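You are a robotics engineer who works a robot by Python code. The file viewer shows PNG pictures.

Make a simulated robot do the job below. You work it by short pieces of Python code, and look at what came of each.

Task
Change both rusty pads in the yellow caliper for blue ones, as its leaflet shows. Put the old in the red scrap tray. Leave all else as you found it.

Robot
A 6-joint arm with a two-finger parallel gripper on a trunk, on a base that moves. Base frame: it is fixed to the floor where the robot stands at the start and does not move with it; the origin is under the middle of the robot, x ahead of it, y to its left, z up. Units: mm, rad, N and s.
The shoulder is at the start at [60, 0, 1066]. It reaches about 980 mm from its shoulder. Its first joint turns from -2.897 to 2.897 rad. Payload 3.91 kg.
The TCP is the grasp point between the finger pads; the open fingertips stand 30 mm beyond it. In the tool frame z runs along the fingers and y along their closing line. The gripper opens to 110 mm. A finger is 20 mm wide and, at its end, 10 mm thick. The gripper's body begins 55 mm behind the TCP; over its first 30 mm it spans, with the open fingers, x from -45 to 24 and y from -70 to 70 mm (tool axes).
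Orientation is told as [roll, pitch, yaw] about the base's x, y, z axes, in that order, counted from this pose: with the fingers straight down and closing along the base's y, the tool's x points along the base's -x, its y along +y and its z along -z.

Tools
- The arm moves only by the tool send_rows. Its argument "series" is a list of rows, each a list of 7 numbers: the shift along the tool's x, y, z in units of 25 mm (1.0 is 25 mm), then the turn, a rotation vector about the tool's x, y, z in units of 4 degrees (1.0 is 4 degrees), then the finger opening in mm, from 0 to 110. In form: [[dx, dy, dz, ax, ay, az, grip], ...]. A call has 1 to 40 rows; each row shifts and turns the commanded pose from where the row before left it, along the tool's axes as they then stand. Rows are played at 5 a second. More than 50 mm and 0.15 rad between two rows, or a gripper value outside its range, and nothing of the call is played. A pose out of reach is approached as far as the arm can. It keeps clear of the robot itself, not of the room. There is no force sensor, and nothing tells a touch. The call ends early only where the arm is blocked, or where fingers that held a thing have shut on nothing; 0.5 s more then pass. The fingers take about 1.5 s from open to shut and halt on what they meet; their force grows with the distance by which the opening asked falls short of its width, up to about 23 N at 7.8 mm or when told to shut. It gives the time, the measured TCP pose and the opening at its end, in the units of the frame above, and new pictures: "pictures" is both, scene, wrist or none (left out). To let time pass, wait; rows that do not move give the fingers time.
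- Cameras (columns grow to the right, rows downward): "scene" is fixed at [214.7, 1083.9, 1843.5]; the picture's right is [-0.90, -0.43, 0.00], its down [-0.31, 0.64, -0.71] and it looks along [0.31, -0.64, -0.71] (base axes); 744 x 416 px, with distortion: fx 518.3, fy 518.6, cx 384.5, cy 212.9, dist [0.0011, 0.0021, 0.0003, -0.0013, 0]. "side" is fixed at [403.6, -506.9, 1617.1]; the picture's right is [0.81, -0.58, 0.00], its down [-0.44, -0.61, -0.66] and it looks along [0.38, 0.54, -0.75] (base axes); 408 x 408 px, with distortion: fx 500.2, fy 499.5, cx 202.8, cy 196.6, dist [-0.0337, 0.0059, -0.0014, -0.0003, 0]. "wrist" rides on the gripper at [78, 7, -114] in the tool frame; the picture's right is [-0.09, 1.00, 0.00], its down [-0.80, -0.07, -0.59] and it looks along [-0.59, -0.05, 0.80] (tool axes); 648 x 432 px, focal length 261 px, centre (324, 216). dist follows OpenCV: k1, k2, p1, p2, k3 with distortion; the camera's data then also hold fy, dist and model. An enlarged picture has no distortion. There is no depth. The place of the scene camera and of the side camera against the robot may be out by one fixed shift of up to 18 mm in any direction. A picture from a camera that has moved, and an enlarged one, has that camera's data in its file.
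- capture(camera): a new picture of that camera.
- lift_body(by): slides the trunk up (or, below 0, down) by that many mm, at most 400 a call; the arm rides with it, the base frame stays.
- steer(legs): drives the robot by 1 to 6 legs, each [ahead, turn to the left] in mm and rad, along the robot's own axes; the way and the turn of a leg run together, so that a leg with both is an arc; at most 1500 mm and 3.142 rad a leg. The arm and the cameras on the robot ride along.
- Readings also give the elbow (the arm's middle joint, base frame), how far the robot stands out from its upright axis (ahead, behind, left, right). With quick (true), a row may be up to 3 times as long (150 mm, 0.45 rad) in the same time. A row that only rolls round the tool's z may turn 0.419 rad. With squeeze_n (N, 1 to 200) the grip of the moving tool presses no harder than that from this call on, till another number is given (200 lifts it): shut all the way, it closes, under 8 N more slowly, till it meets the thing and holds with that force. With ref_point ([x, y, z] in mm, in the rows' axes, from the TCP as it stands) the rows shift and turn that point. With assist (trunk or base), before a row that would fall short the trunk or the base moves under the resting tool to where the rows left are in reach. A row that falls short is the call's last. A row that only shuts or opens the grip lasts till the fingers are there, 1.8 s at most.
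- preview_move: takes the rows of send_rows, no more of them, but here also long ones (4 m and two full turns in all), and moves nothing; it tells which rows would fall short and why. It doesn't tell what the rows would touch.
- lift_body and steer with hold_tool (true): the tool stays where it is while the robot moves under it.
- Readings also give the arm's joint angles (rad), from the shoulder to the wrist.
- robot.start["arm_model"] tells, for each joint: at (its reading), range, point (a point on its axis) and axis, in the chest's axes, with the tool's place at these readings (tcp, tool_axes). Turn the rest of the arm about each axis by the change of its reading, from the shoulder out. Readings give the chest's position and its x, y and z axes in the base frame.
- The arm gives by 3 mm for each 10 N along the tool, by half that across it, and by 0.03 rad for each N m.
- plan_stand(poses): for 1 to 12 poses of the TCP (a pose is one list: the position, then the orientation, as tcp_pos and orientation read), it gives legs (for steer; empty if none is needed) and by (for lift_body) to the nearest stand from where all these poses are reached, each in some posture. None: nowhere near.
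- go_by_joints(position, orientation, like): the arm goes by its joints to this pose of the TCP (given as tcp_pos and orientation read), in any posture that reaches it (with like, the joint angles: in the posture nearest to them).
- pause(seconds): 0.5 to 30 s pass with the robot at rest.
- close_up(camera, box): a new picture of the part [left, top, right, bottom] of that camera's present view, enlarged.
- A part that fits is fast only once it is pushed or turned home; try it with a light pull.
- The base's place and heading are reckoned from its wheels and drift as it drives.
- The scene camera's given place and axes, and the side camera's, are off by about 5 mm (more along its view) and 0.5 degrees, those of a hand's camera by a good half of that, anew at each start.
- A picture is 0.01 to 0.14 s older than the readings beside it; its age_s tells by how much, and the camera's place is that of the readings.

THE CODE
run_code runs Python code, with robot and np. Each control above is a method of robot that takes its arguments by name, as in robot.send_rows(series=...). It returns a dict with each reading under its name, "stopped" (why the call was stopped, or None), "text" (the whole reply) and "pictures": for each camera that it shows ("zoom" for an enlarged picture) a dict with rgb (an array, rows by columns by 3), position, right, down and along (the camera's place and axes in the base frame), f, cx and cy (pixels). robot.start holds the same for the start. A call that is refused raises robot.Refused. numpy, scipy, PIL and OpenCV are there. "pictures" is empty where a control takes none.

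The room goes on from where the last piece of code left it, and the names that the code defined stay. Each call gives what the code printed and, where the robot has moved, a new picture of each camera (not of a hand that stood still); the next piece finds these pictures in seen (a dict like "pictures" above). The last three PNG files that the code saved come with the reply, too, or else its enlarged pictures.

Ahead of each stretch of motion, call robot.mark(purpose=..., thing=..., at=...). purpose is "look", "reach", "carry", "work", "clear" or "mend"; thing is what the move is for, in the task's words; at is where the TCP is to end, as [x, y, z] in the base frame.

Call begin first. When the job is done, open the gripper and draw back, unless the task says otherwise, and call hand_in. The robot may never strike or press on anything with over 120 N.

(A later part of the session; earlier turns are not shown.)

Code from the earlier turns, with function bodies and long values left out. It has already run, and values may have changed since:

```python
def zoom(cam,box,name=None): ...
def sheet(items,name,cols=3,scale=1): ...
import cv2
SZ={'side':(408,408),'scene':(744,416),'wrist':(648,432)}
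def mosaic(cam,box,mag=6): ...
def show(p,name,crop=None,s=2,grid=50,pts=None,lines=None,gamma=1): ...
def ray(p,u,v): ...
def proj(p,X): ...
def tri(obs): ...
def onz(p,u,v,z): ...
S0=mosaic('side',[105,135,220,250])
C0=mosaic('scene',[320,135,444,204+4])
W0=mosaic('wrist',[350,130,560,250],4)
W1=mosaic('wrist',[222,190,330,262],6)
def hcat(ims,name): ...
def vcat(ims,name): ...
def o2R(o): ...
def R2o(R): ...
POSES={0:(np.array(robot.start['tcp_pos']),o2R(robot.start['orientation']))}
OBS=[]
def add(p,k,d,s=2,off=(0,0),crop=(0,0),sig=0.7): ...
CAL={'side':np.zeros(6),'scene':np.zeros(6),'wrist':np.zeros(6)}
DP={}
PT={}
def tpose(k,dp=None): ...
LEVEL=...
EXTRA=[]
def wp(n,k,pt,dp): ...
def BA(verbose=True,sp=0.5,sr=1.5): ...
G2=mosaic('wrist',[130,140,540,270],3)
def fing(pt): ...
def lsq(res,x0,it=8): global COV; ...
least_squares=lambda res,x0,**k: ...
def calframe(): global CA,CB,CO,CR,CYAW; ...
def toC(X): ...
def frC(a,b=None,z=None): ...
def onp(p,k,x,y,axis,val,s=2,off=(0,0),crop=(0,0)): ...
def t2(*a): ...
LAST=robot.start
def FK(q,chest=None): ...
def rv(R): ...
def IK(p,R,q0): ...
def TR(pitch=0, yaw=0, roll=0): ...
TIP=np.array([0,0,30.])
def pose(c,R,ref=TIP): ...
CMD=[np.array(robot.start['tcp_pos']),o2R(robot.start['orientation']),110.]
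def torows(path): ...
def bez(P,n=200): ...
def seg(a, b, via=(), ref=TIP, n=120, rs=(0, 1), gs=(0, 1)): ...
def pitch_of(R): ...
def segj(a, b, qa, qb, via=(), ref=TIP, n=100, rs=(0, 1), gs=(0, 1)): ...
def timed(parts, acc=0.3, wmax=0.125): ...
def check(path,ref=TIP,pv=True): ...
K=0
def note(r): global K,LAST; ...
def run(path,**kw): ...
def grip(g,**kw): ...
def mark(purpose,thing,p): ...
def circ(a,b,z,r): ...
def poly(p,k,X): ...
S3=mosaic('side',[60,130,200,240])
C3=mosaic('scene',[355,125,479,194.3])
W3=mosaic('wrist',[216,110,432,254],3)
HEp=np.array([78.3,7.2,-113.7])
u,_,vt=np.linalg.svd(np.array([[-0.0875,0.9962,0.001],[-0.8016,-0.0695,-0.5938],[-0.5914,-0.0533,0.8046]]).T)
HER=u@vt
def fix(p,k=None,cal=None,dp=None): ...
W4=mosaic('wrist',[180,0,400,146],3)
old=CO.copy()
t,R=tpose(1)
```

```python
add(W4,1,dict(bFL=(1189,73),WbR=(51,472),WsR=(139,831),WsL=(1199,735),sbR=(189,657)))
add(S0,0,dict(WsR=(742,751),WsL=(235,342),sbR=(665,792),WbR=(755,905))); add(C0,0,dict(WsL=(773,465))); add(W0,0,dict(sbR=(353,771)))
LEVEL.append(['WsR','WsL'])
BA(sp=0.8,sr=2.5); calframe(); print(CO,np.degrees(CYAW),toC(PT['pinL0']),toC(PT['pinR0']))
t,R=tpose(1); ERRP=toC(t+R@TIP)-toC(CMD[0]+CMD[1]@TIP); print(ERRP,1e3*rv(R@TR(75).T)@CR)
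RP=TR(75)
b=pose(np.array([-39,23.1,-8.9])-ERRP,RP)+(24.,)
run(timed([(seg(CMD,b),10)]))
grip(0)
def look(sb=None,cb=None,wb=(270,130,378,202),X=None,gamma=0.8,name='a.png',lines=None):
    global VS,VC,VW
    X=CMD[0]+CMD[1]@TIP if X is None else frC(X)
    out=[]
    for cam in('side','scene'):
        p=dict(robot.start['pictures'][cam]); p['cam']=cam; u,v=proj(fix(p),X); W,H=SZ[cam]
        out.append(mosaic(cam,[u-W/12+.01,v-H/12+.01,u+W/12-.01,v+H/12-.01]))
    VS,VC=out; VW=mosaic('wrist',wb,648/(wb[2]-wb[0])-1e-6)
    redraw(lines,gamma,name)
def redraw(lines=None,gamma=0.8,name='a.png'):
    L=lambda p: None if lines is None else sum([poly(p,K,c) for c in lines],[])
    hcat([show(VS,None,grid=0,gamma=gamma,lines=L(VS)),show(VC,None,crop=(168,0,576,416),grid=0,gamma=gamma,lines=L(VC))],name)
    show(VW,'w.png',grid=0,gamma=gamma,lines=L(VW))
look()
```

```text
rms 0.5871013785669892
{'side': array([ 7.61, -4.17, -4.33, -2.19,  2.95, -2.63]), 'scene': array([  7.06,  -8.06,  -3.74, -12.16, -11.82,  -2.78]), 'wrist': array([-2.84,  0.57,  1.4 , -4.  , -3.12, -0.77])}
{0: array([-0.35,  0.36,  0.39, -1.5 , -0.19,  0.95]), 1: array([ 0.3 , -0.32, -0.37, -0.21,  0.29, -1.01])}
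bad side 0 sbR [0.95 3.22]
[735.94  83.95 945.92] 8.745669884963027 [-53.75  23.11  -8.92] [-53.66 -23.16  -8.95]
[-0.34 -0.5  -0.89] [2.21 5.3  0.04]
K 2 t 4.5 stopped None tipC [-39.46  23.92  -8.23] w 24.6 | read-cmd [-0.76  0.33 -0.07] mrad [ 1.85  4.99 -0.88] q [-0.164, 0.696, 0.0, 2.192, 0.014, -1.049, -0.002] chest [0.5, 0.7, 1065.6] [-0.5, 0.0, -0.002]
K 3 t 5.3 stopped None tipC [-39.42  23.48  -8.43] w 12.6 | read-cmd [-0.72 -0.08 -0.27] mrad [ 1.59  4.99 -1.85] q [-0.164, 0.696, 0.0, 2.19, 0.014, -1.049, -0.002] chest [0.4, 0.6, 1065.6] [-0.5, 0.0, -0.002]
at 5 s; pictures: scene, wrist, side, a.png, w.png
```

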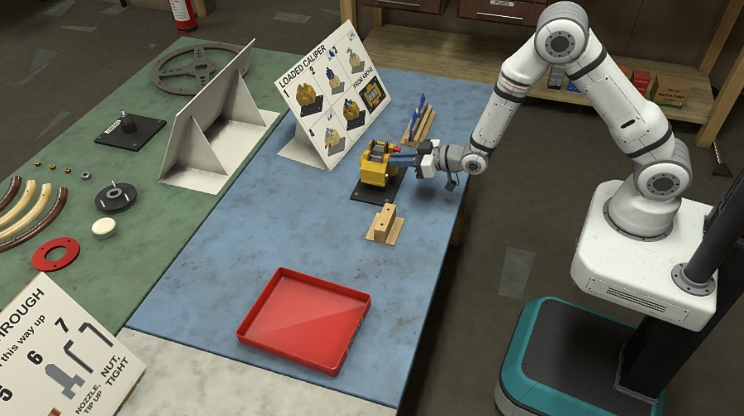

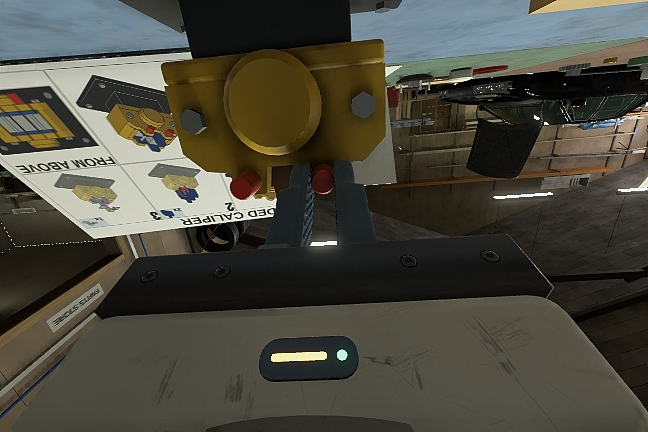

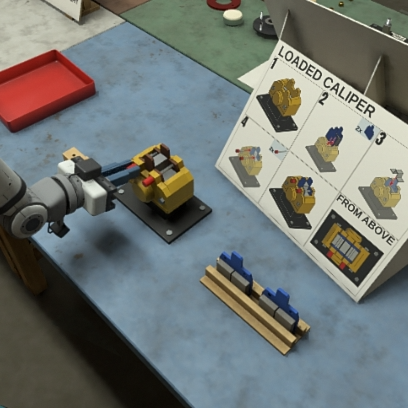

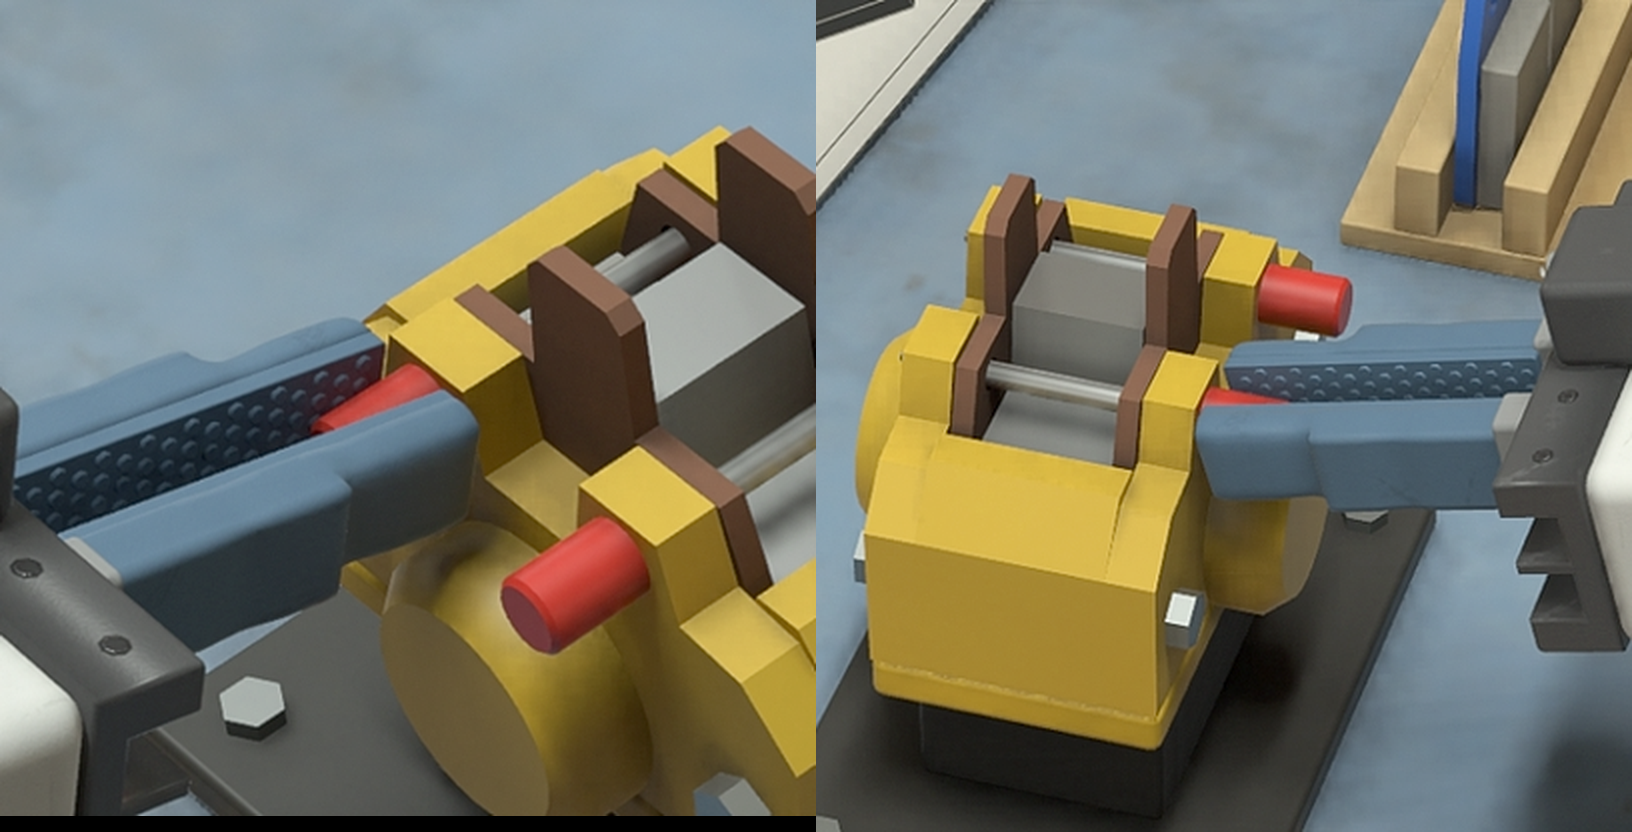

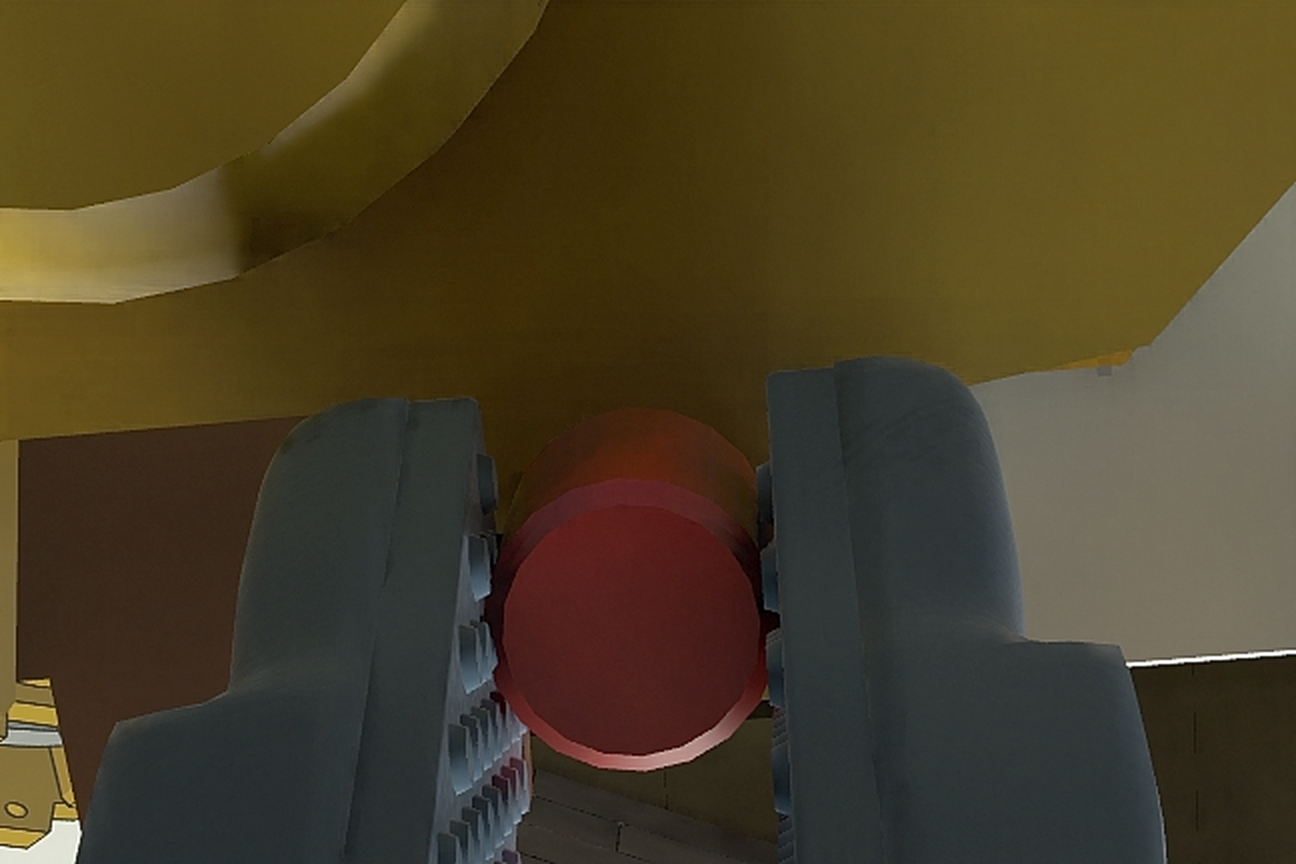

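```python
GL=tuple(CMD); VW3=VW
def shifted(P,d,g=None): return (P[0]+CR@np.array(d,float),P[1],P[2] if g is None else float(g))
m=shifted(CMD,[-10,0,0]); b=shifted(CMD,[-79,0,0])
mark('work','left pin: pull it out of the caliper',b[0])
run(timed([(seg(CMD,m),4),(seg(m,b),14)],acc=0.15))
look(X=(-60,23,-9))
```

```text
K 4 t 7.6 stopped None tipC [-118.04   25.46   -8.13] w 12.6 | read-cmd [-0.34  1.9   0.03] mrad [ 1.59  4.99 -1.85] q [-0.168, 0.634, 0.0, 2.424, 0.017, -1.22, 0.0] chest [0.4, 0.6, 1065.6] [-0.5, 0.0, -0.002]
at 8 s; pictures: scene, wrist, side, a.png, w.png
```

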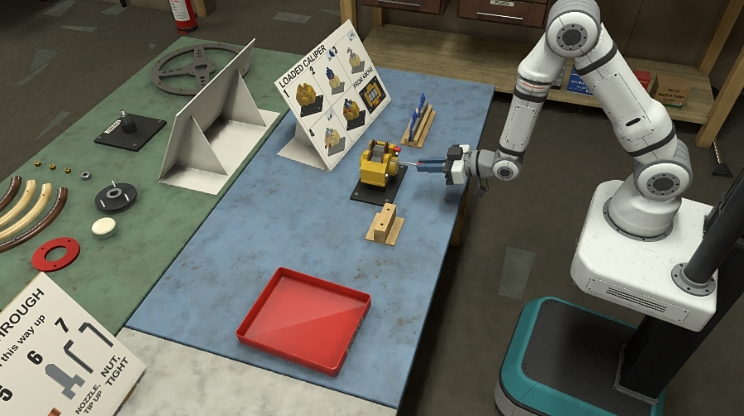

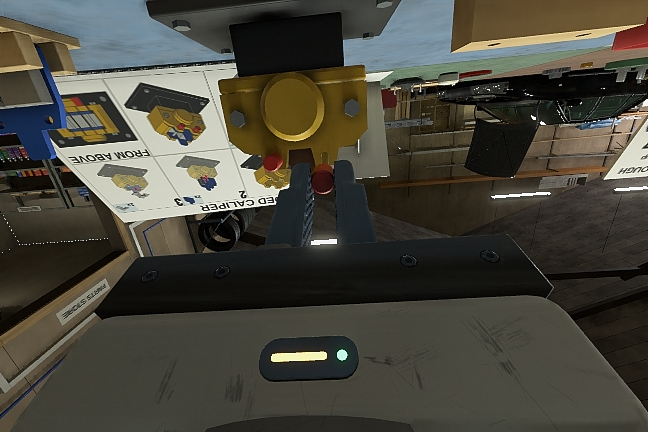

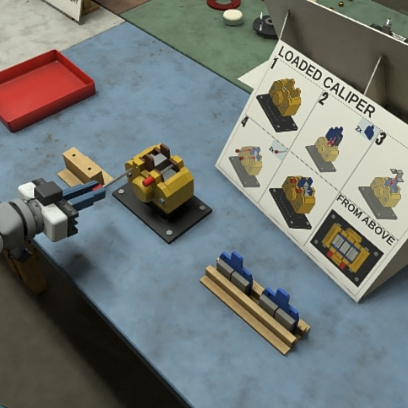

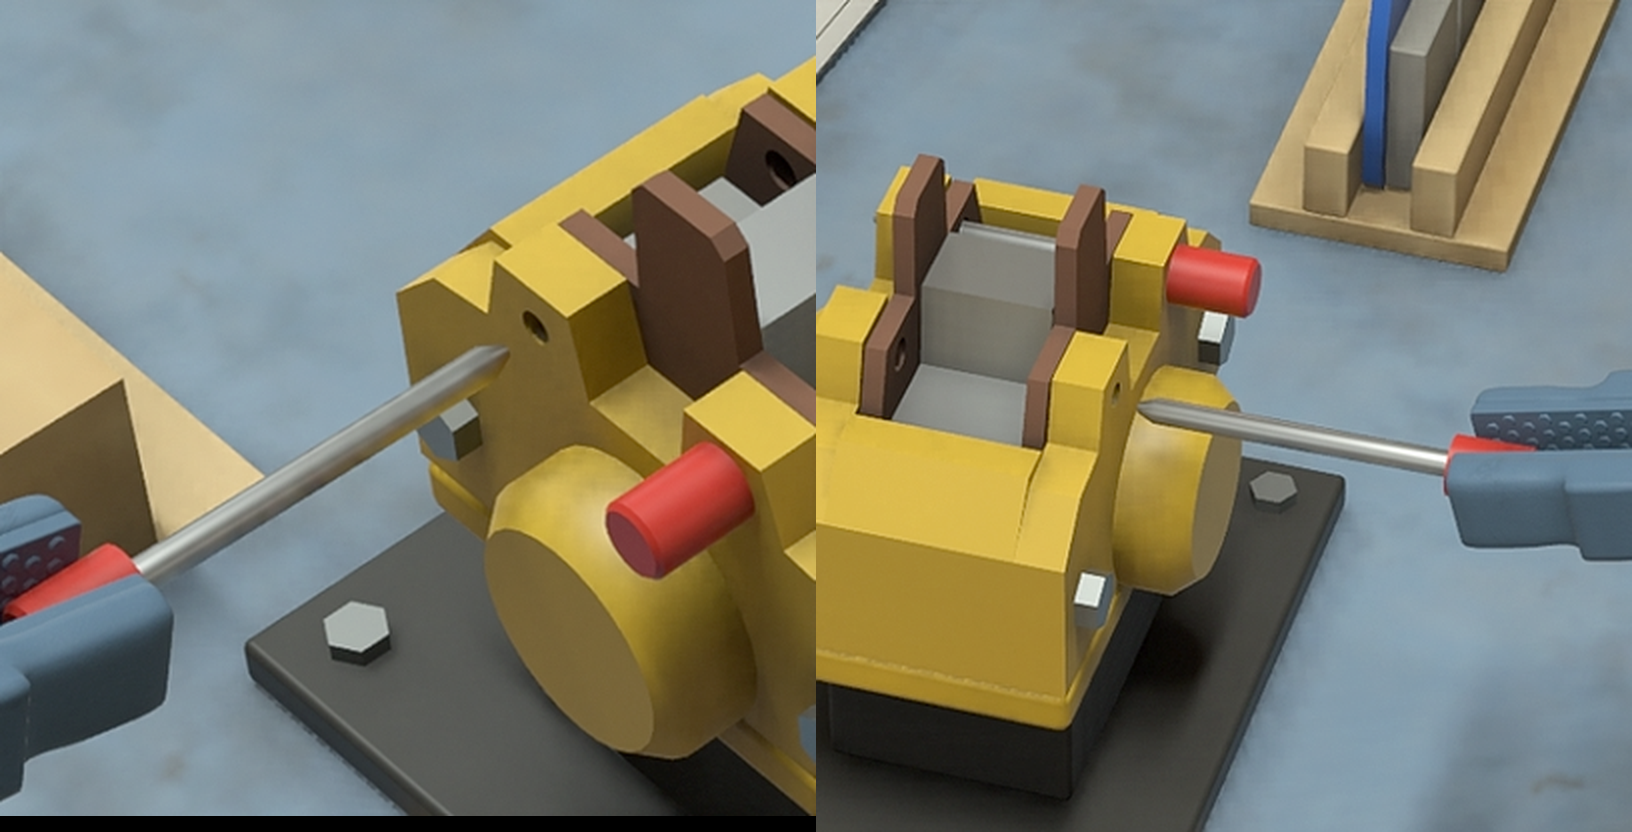

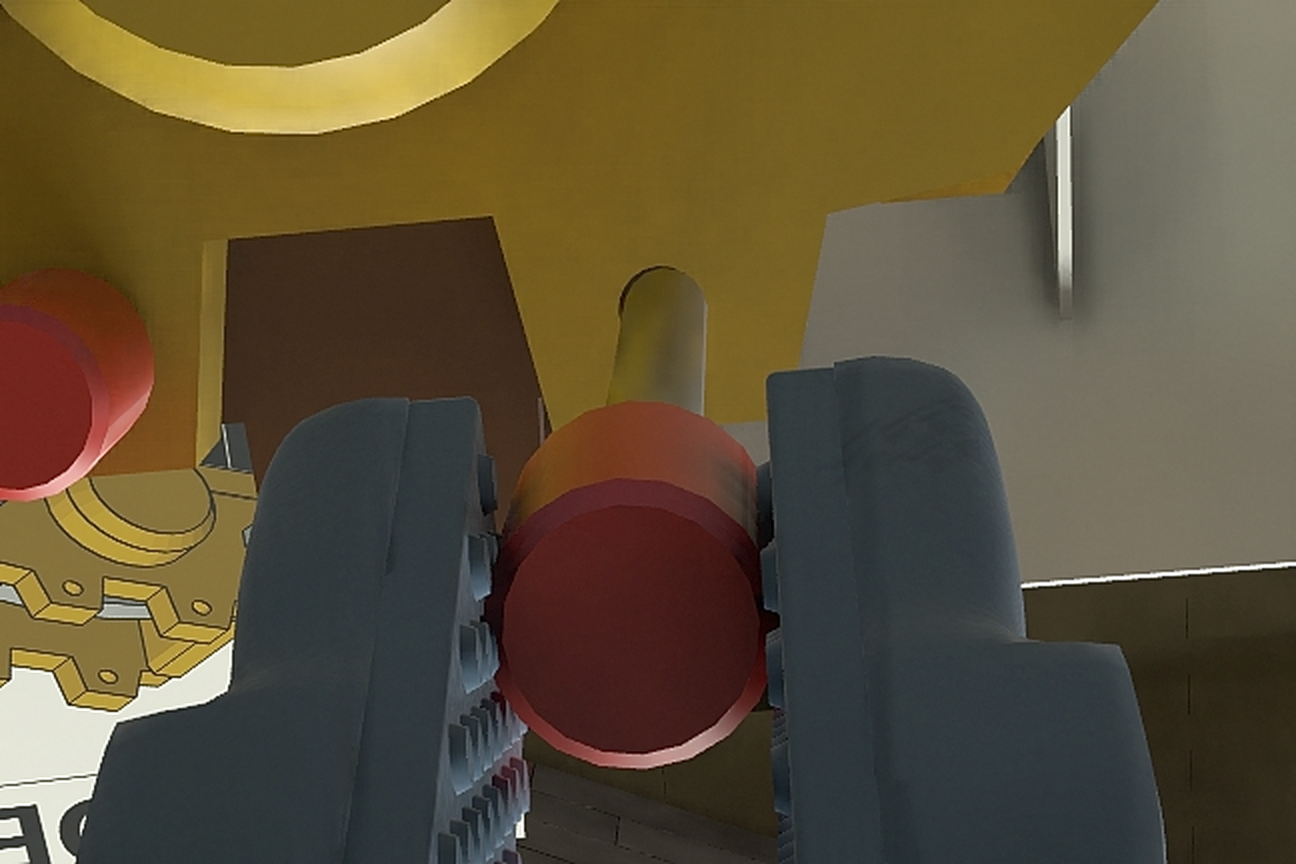

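```python
def sray(x,y): return (fix(VS),(x+.5)/2-.5,(y+.5)/2-.5)
def cray(x,y): return (fix(VC),(x-816+.5)/2-.5+168,(y+.5)/2-.5)
def wray(x,y): return (fix(VW,K),(x+.5)/2-.5,(y+.5)/2-.5)
def st(s,c):
    X,e=tri([sray(*s),cray(*c)]); return toC(X),round(e[0],2)
def line3(s1,s2,c1,c2):
    n1=np.cross(ray(*sray(*s1))[1],ray(*sray(*s2))[1]); n2=np.cross(ray(*cray(*c1))[1],ray(*cray(*c2))[1]); d=np.cross(n1,n2); d=(d/np.linalg.norm(d))@CR
    return d*np.sign(d@(st(s1,c1)[0]-st(s2,c2)[0]))
tip,e=st((508,351),(1138,408)); d=line3((508,351),(150,566),(1138,408),(1445,462)); print(tip,e,d*1e3,'hole',st((536,326),(1116,392)))
def pinlines(tip,d,p):
    t=frC(tip); dw=CR@d; n=np.cross(dw,t-fix(p,K)['position']); n/=np.linalg.norm(n)
    return np.array([t-71*dw+3*n,t-6*dw+3*n,t+0.8*n,t-0.8*n,t-6*dw-3*n,t-71*dw-3*n])
def drawpin(tip,d,extra=()):
    L=lambda p: sum([poly(p,K,c) for c in [pinlines(tip,d,p)]+list(extra)],[])
    hcat([show(VS,None,grid=0,gamma=.8,lines=L(VS)),show(VC,None,crop=(168,0,576,416),grid=0,gamma=.8,lines=L(VC))],'a.png'); show(VW,'w.png',grid=0,gamma=.8,lines=L(VW))
drawpin(tip,d,[circ(-34.6,23.1,-8.7,3.3)])
PTIP=(frC(tip)-CMD[0])@CMD[1]; PDIR=(CR@d)@CMD[1]; print(PTIP,PDIR)
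def align(R,dt,want):
    a=R@dt; w=np.cross(a,CR@np.array(want,float)); return cv2.Rodrigues(w/np.linalg.norm(w)*np.arcsin(np.linalg.norm(w)))[0]@R
RB=align(TR(-15),PDIR,[0,0,-1]); hL=toC(PT['hL']); hR=toC(PT['hR'])
b=pose(hL+[0,0,7],RB,PTIP)+(0.,)
qa,_=IK(CMD[0],CMD[1],LAST['joint angles']); qb,e=IK(b[0],b[1],[-0.4,0.8,0,1.0,0,1.5,0]); print(qb,e)
path=timed([(segj(CMD,b,qa,qb,via=[(-70,50,-5),(-75,190,-15),hL+[0,0,40]],ref=PTIP,rs=(0.03,0.92)),30)]); check(path,PTIP)
```

```text
[-40.09  23.61 -10.72] 0.04 [999.4   -6.25 -34.  ] hole (array([-34.71,  22.72,  -8.15]), 0.07)
[-17.46   0.01 105.63] [-0.23 -0.01  0.97]
[-0.41  0.87  0.    1.1   0.06  1.38  0.24] 2.066045505677125e-12
[-44.  28. -10.] 75 0 [-0.17  0.63  0.    2.43  0.01 -1.23 -0.  ] 0.0
[-47.  32. -10.] 72 0 [-0.18  0.59  0.    2.44  0.01 -1.14  0.01] 0.0
[-51.  42.  -9.] 67 0 [-0.19  0.51  0.    2.44  0.01 -0.98  0.02] 0.0
[-57.  57. -10.] 61 0 [-0.22  0.43  0.    2.42  0.02 -0.77  0.04] 0.0
[-61.  76. -10.] 54 0 [-0.25  0.36  0.    2.37  0.02 -0.54  0.06] 0.0
[-64.  95. -12.] 48 0 [-0.28  0.32  0.    2.3   0.03 -0.32  0.07] 0.0
[-67. 115. -15.] 41 0 [-0.31  0.31  0.    2.22  0.03 -0.11  0.09] 0.0
[-69. 133. -18.] 34 0 [-0.34  0.33  0.    2.11  0.04  0.1   0.11] 0.0
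[-70. 150. -22.] 27 0 [-0.36  0.36  0.    2.    0.04  0.29  0.13] 0.0
[-71. 165. -27.] 20 0 [-0.38  0.41  0.    1.88  0.04  0.49  0.15] 0.0
[-71. 176. -32.] 14 0 [-0.39  0.48  0.    1.74  0.05  0.67  0.17] 0.0
[-71. 185. -38.] 7 0 [-0.4   0.56  0.    1.6   0.05  0.85  0.18] 0.0
[-71. 192. -45.] 0 0 [-0.41  0.65  0.    1.45  0.06  1.03  0.2 ] 0.0
[-71. 195. -52.] -6 0 [-0.41  0.74  0.    1.29  0.06  1.21  0.22] 0.0
[-71. 197. -58.] -11 0 [-0.41  0.83  0.    1.15  0.06  1.34  0.23] 0.0
[-71. 198. -65.] -13 0 [-0.41  0.87  0.    1.1   0.06  1.39  0.24] 0.0
[-71. 198. -70.] -13 0 [-0.41  0.87  0.    1.1   0.06  1.38  0.24] 0.0
every row is in reach
at 8 s; pictures: scene, wrist, side, a.png, w.png
```

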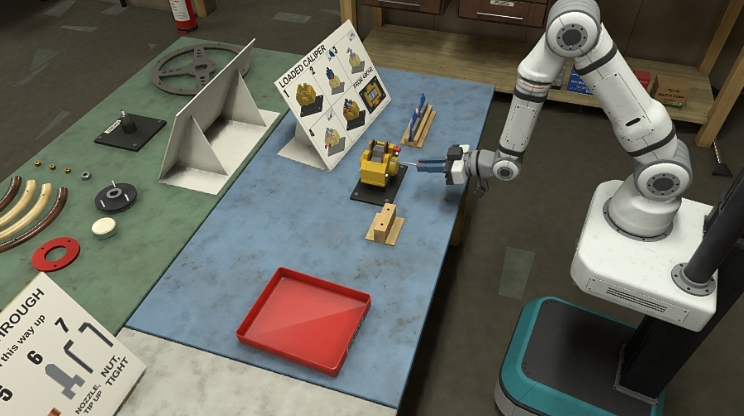

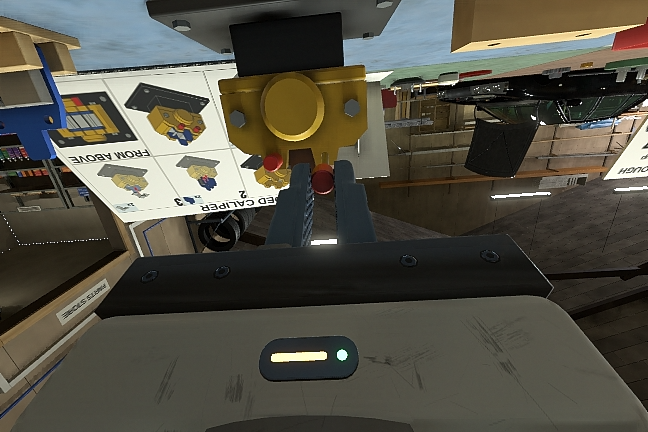

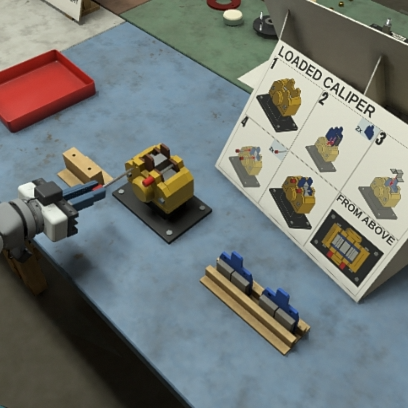

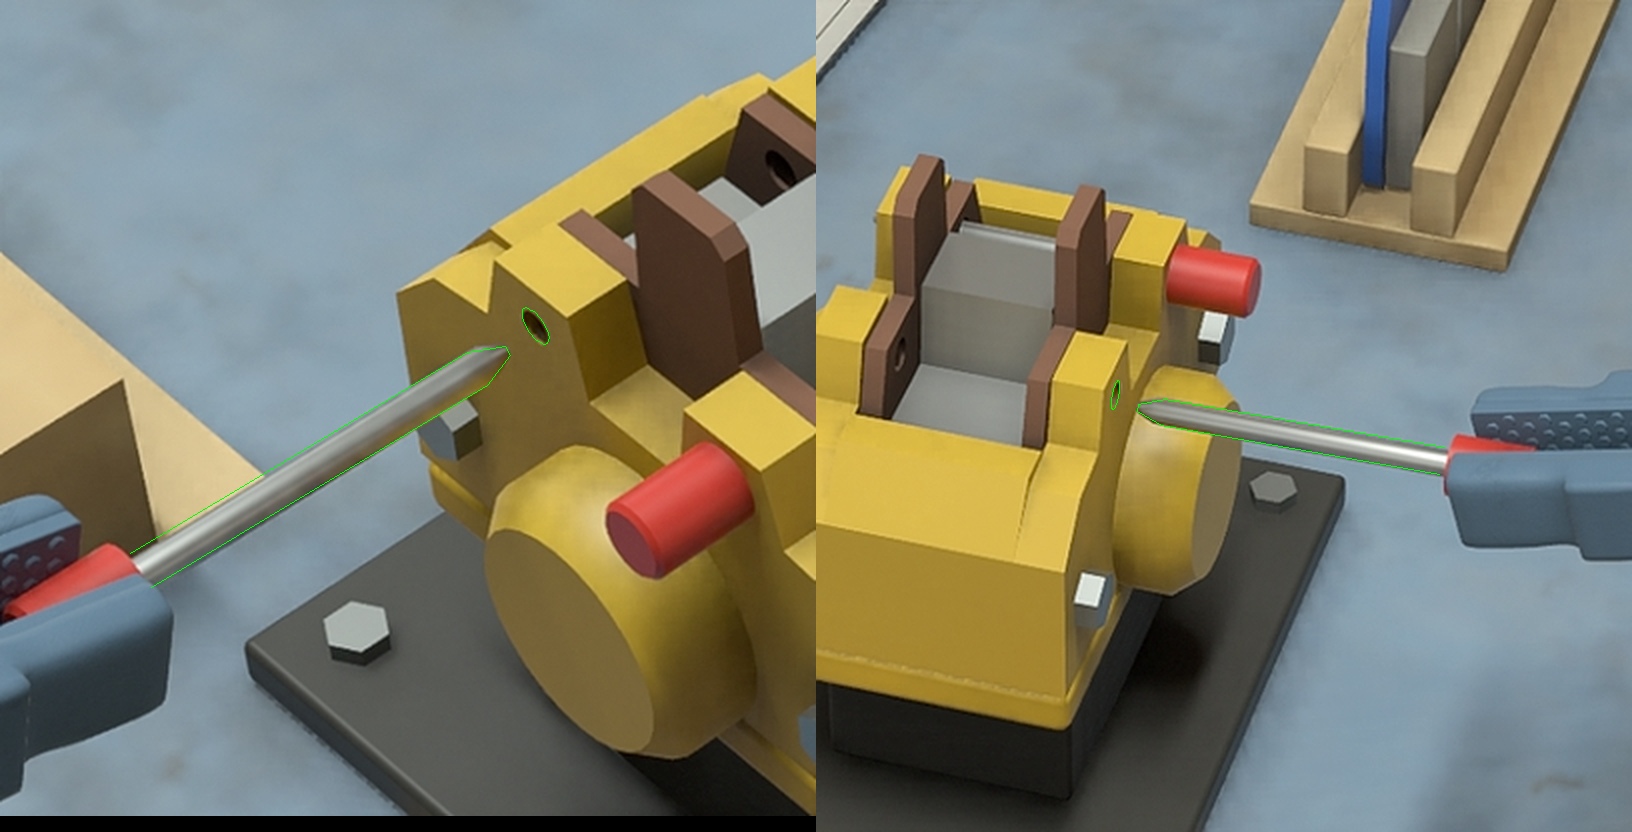

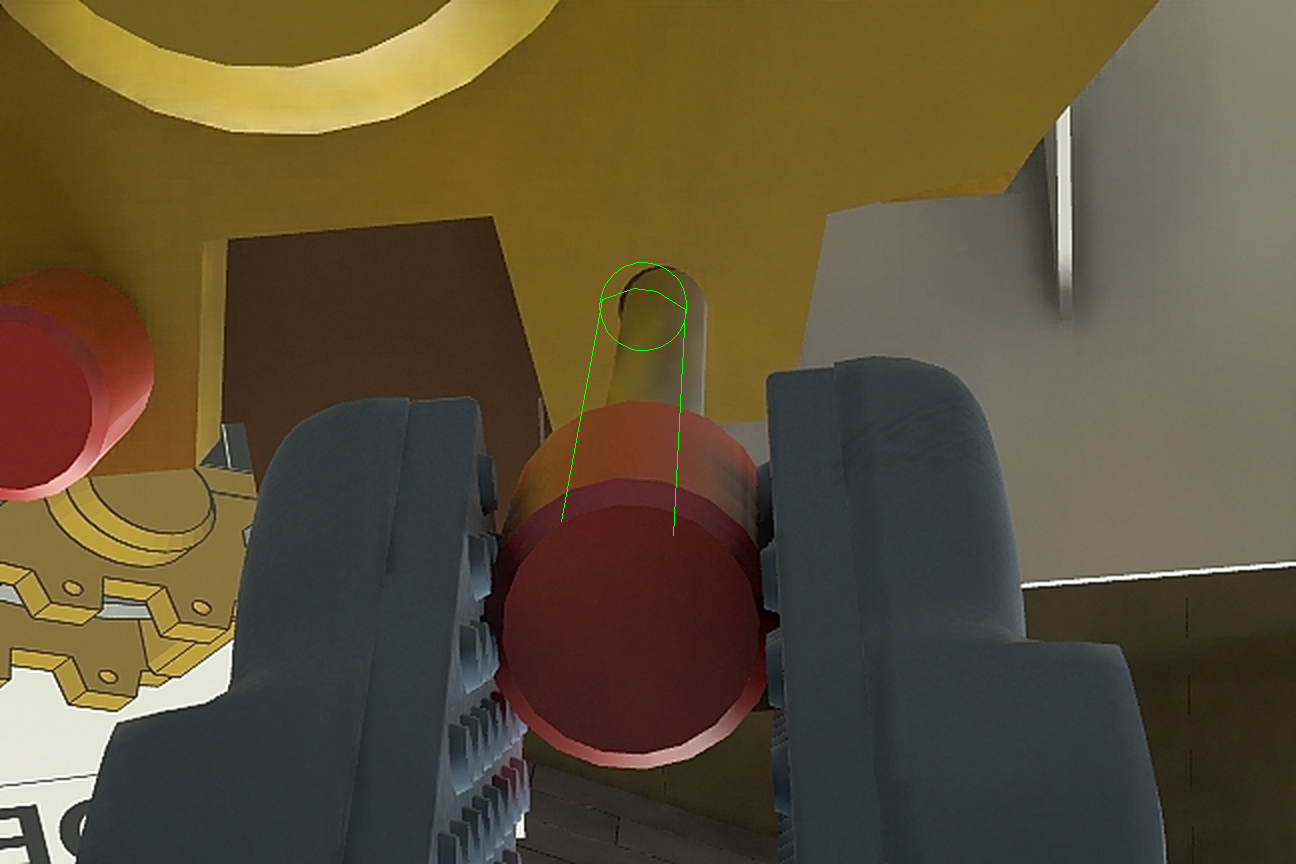

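```python
mark('carry','left pin: stand it in the wooden block',shifted(b,[0,0,-49])[0])
run(path)
look(X=hL+[0,0,30],wb=(243,90,405,198))
```

```text
K 5 t 11.5 stopped None tipC [-71.27 198.36   8.44] w 12.6 | read-cmd [-0.89  1.04  1.09] mrad [-2.35 -1.79  4.35] q [-0.415, 0.873, 0.0, 1.101, 0.063, 1.388, 0.239] chest [0.4, 0.6, 1065.6] [-0.5, 0.0, -0.002]
at 12 s; pictures: scene, wrist, side, a.png, w.png
```

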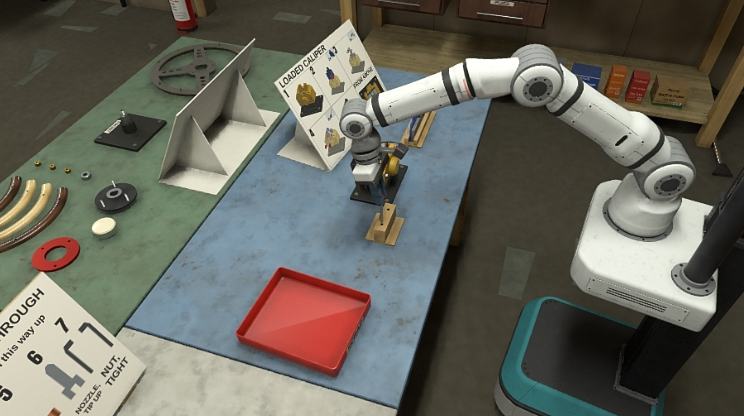

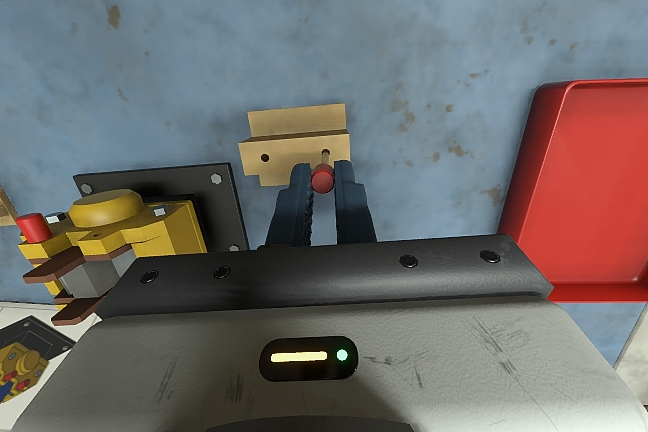

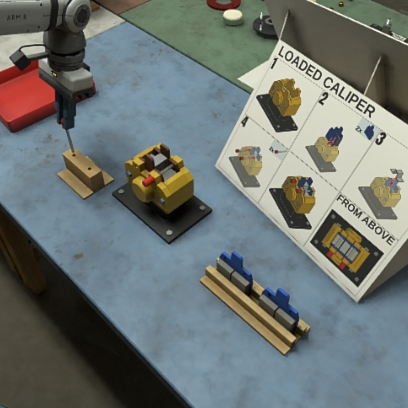

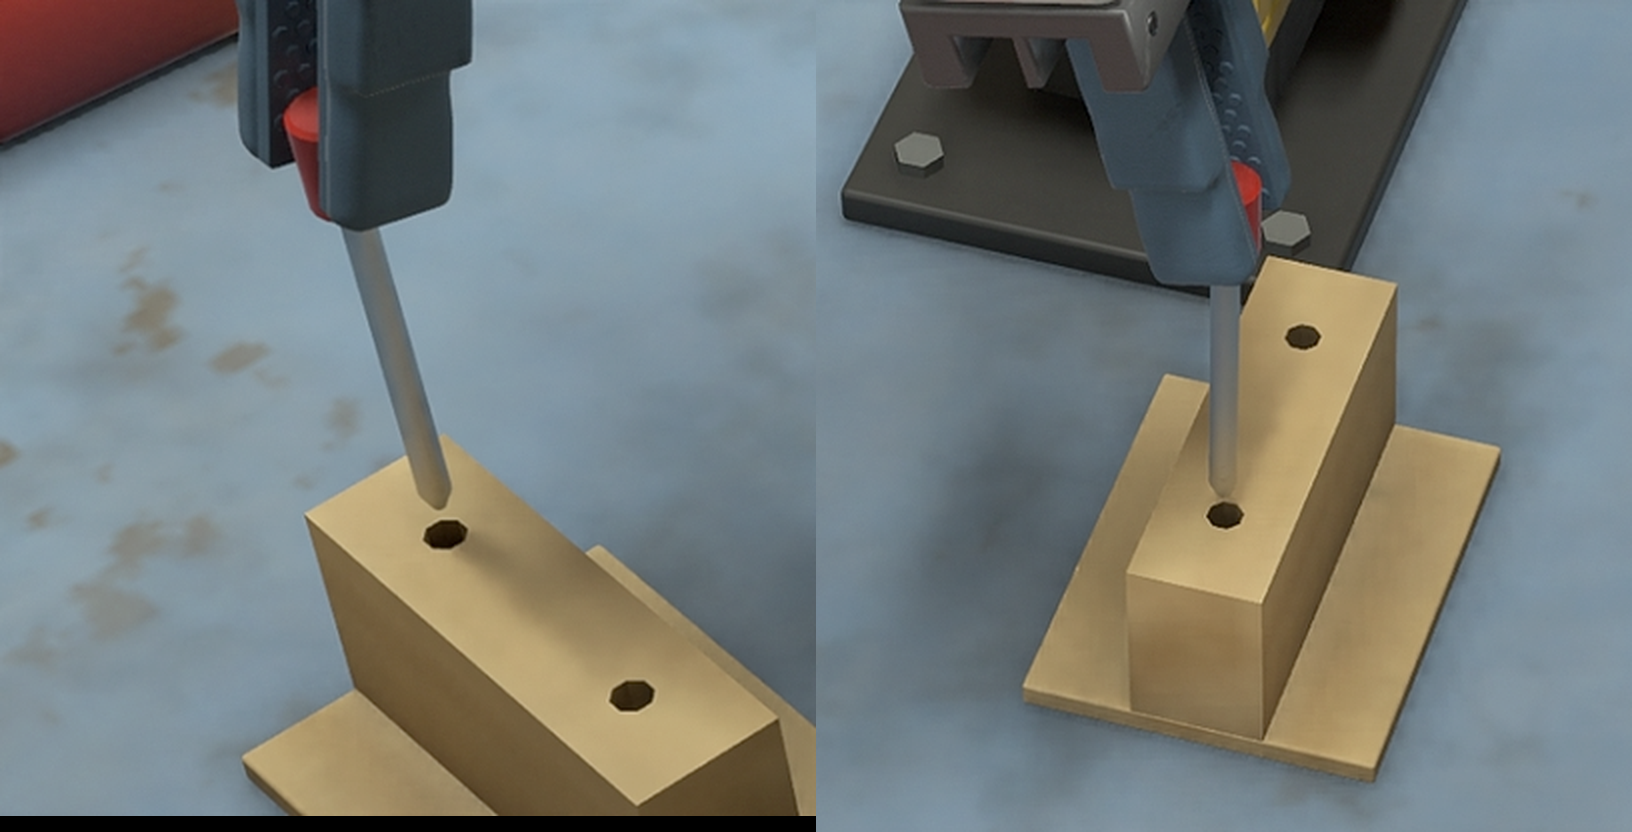

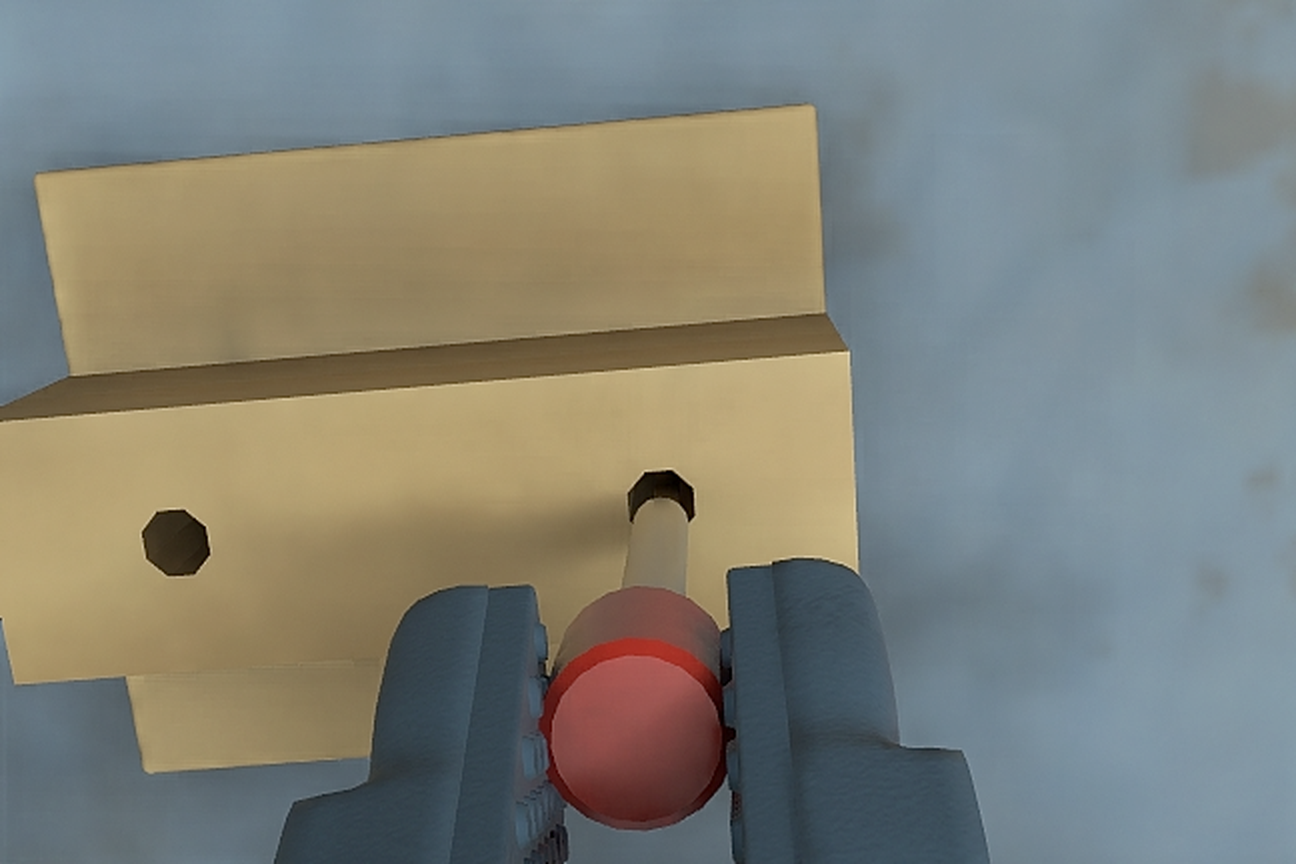

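```python
tip,e=st((440,508),(1224,499)); d=line3((440,508),(362,232),(1224,499),(1225,288)); hole=st((445,534),(1225,515))[0]; print(tip,e,d*1e3,hole)
add(VW,K,dict(hR=(176,542),hL=(661,502),Knl=(849,350),Kfr=(15,685),KBnl=(826,313),KBnr=(70,377)))
W5=mosaic('wrist',[10,150,260,330],3); K5=K
dd=hole-tip; print(dd)
m=shifted(CMD,[dd[0],dd[1],dd[2]]); b=shifted(m,[0,0,-42.5])
if np.hypot(*dd[:2])<2: run(timed([(seg(CMD,m),6),(seg(m,b),10)],acc=0.15))
look(X=hL+[0,0,20],wb=(243,90,405,198)); show(W5,'c.png',grid=0,gamma=0.8)
```

```text
[-70.26 198.49 -71.54] 0.29 [  13.9     1.11 -999.9 ] [-70.55 198.   -77.16]
[-0.28 -0.49 -5.62]
K 6 t 13.3 stopped None tipC [-72.25 199.05 -41.16] w 12.6 | read-cmd [-1.62  2.19 -0.4 ] mrad [-1.37 -2.79  4.12] q [-0.415, 0.92, 0.0, 1.148, 0.063, 1.29, 0.234] chest [0.6, 0.7, 1065.6] [-0.5, 0.0, -0.002]
at 13 s; pictures: scene, wrist, side, a.png, w.png, c.png
```

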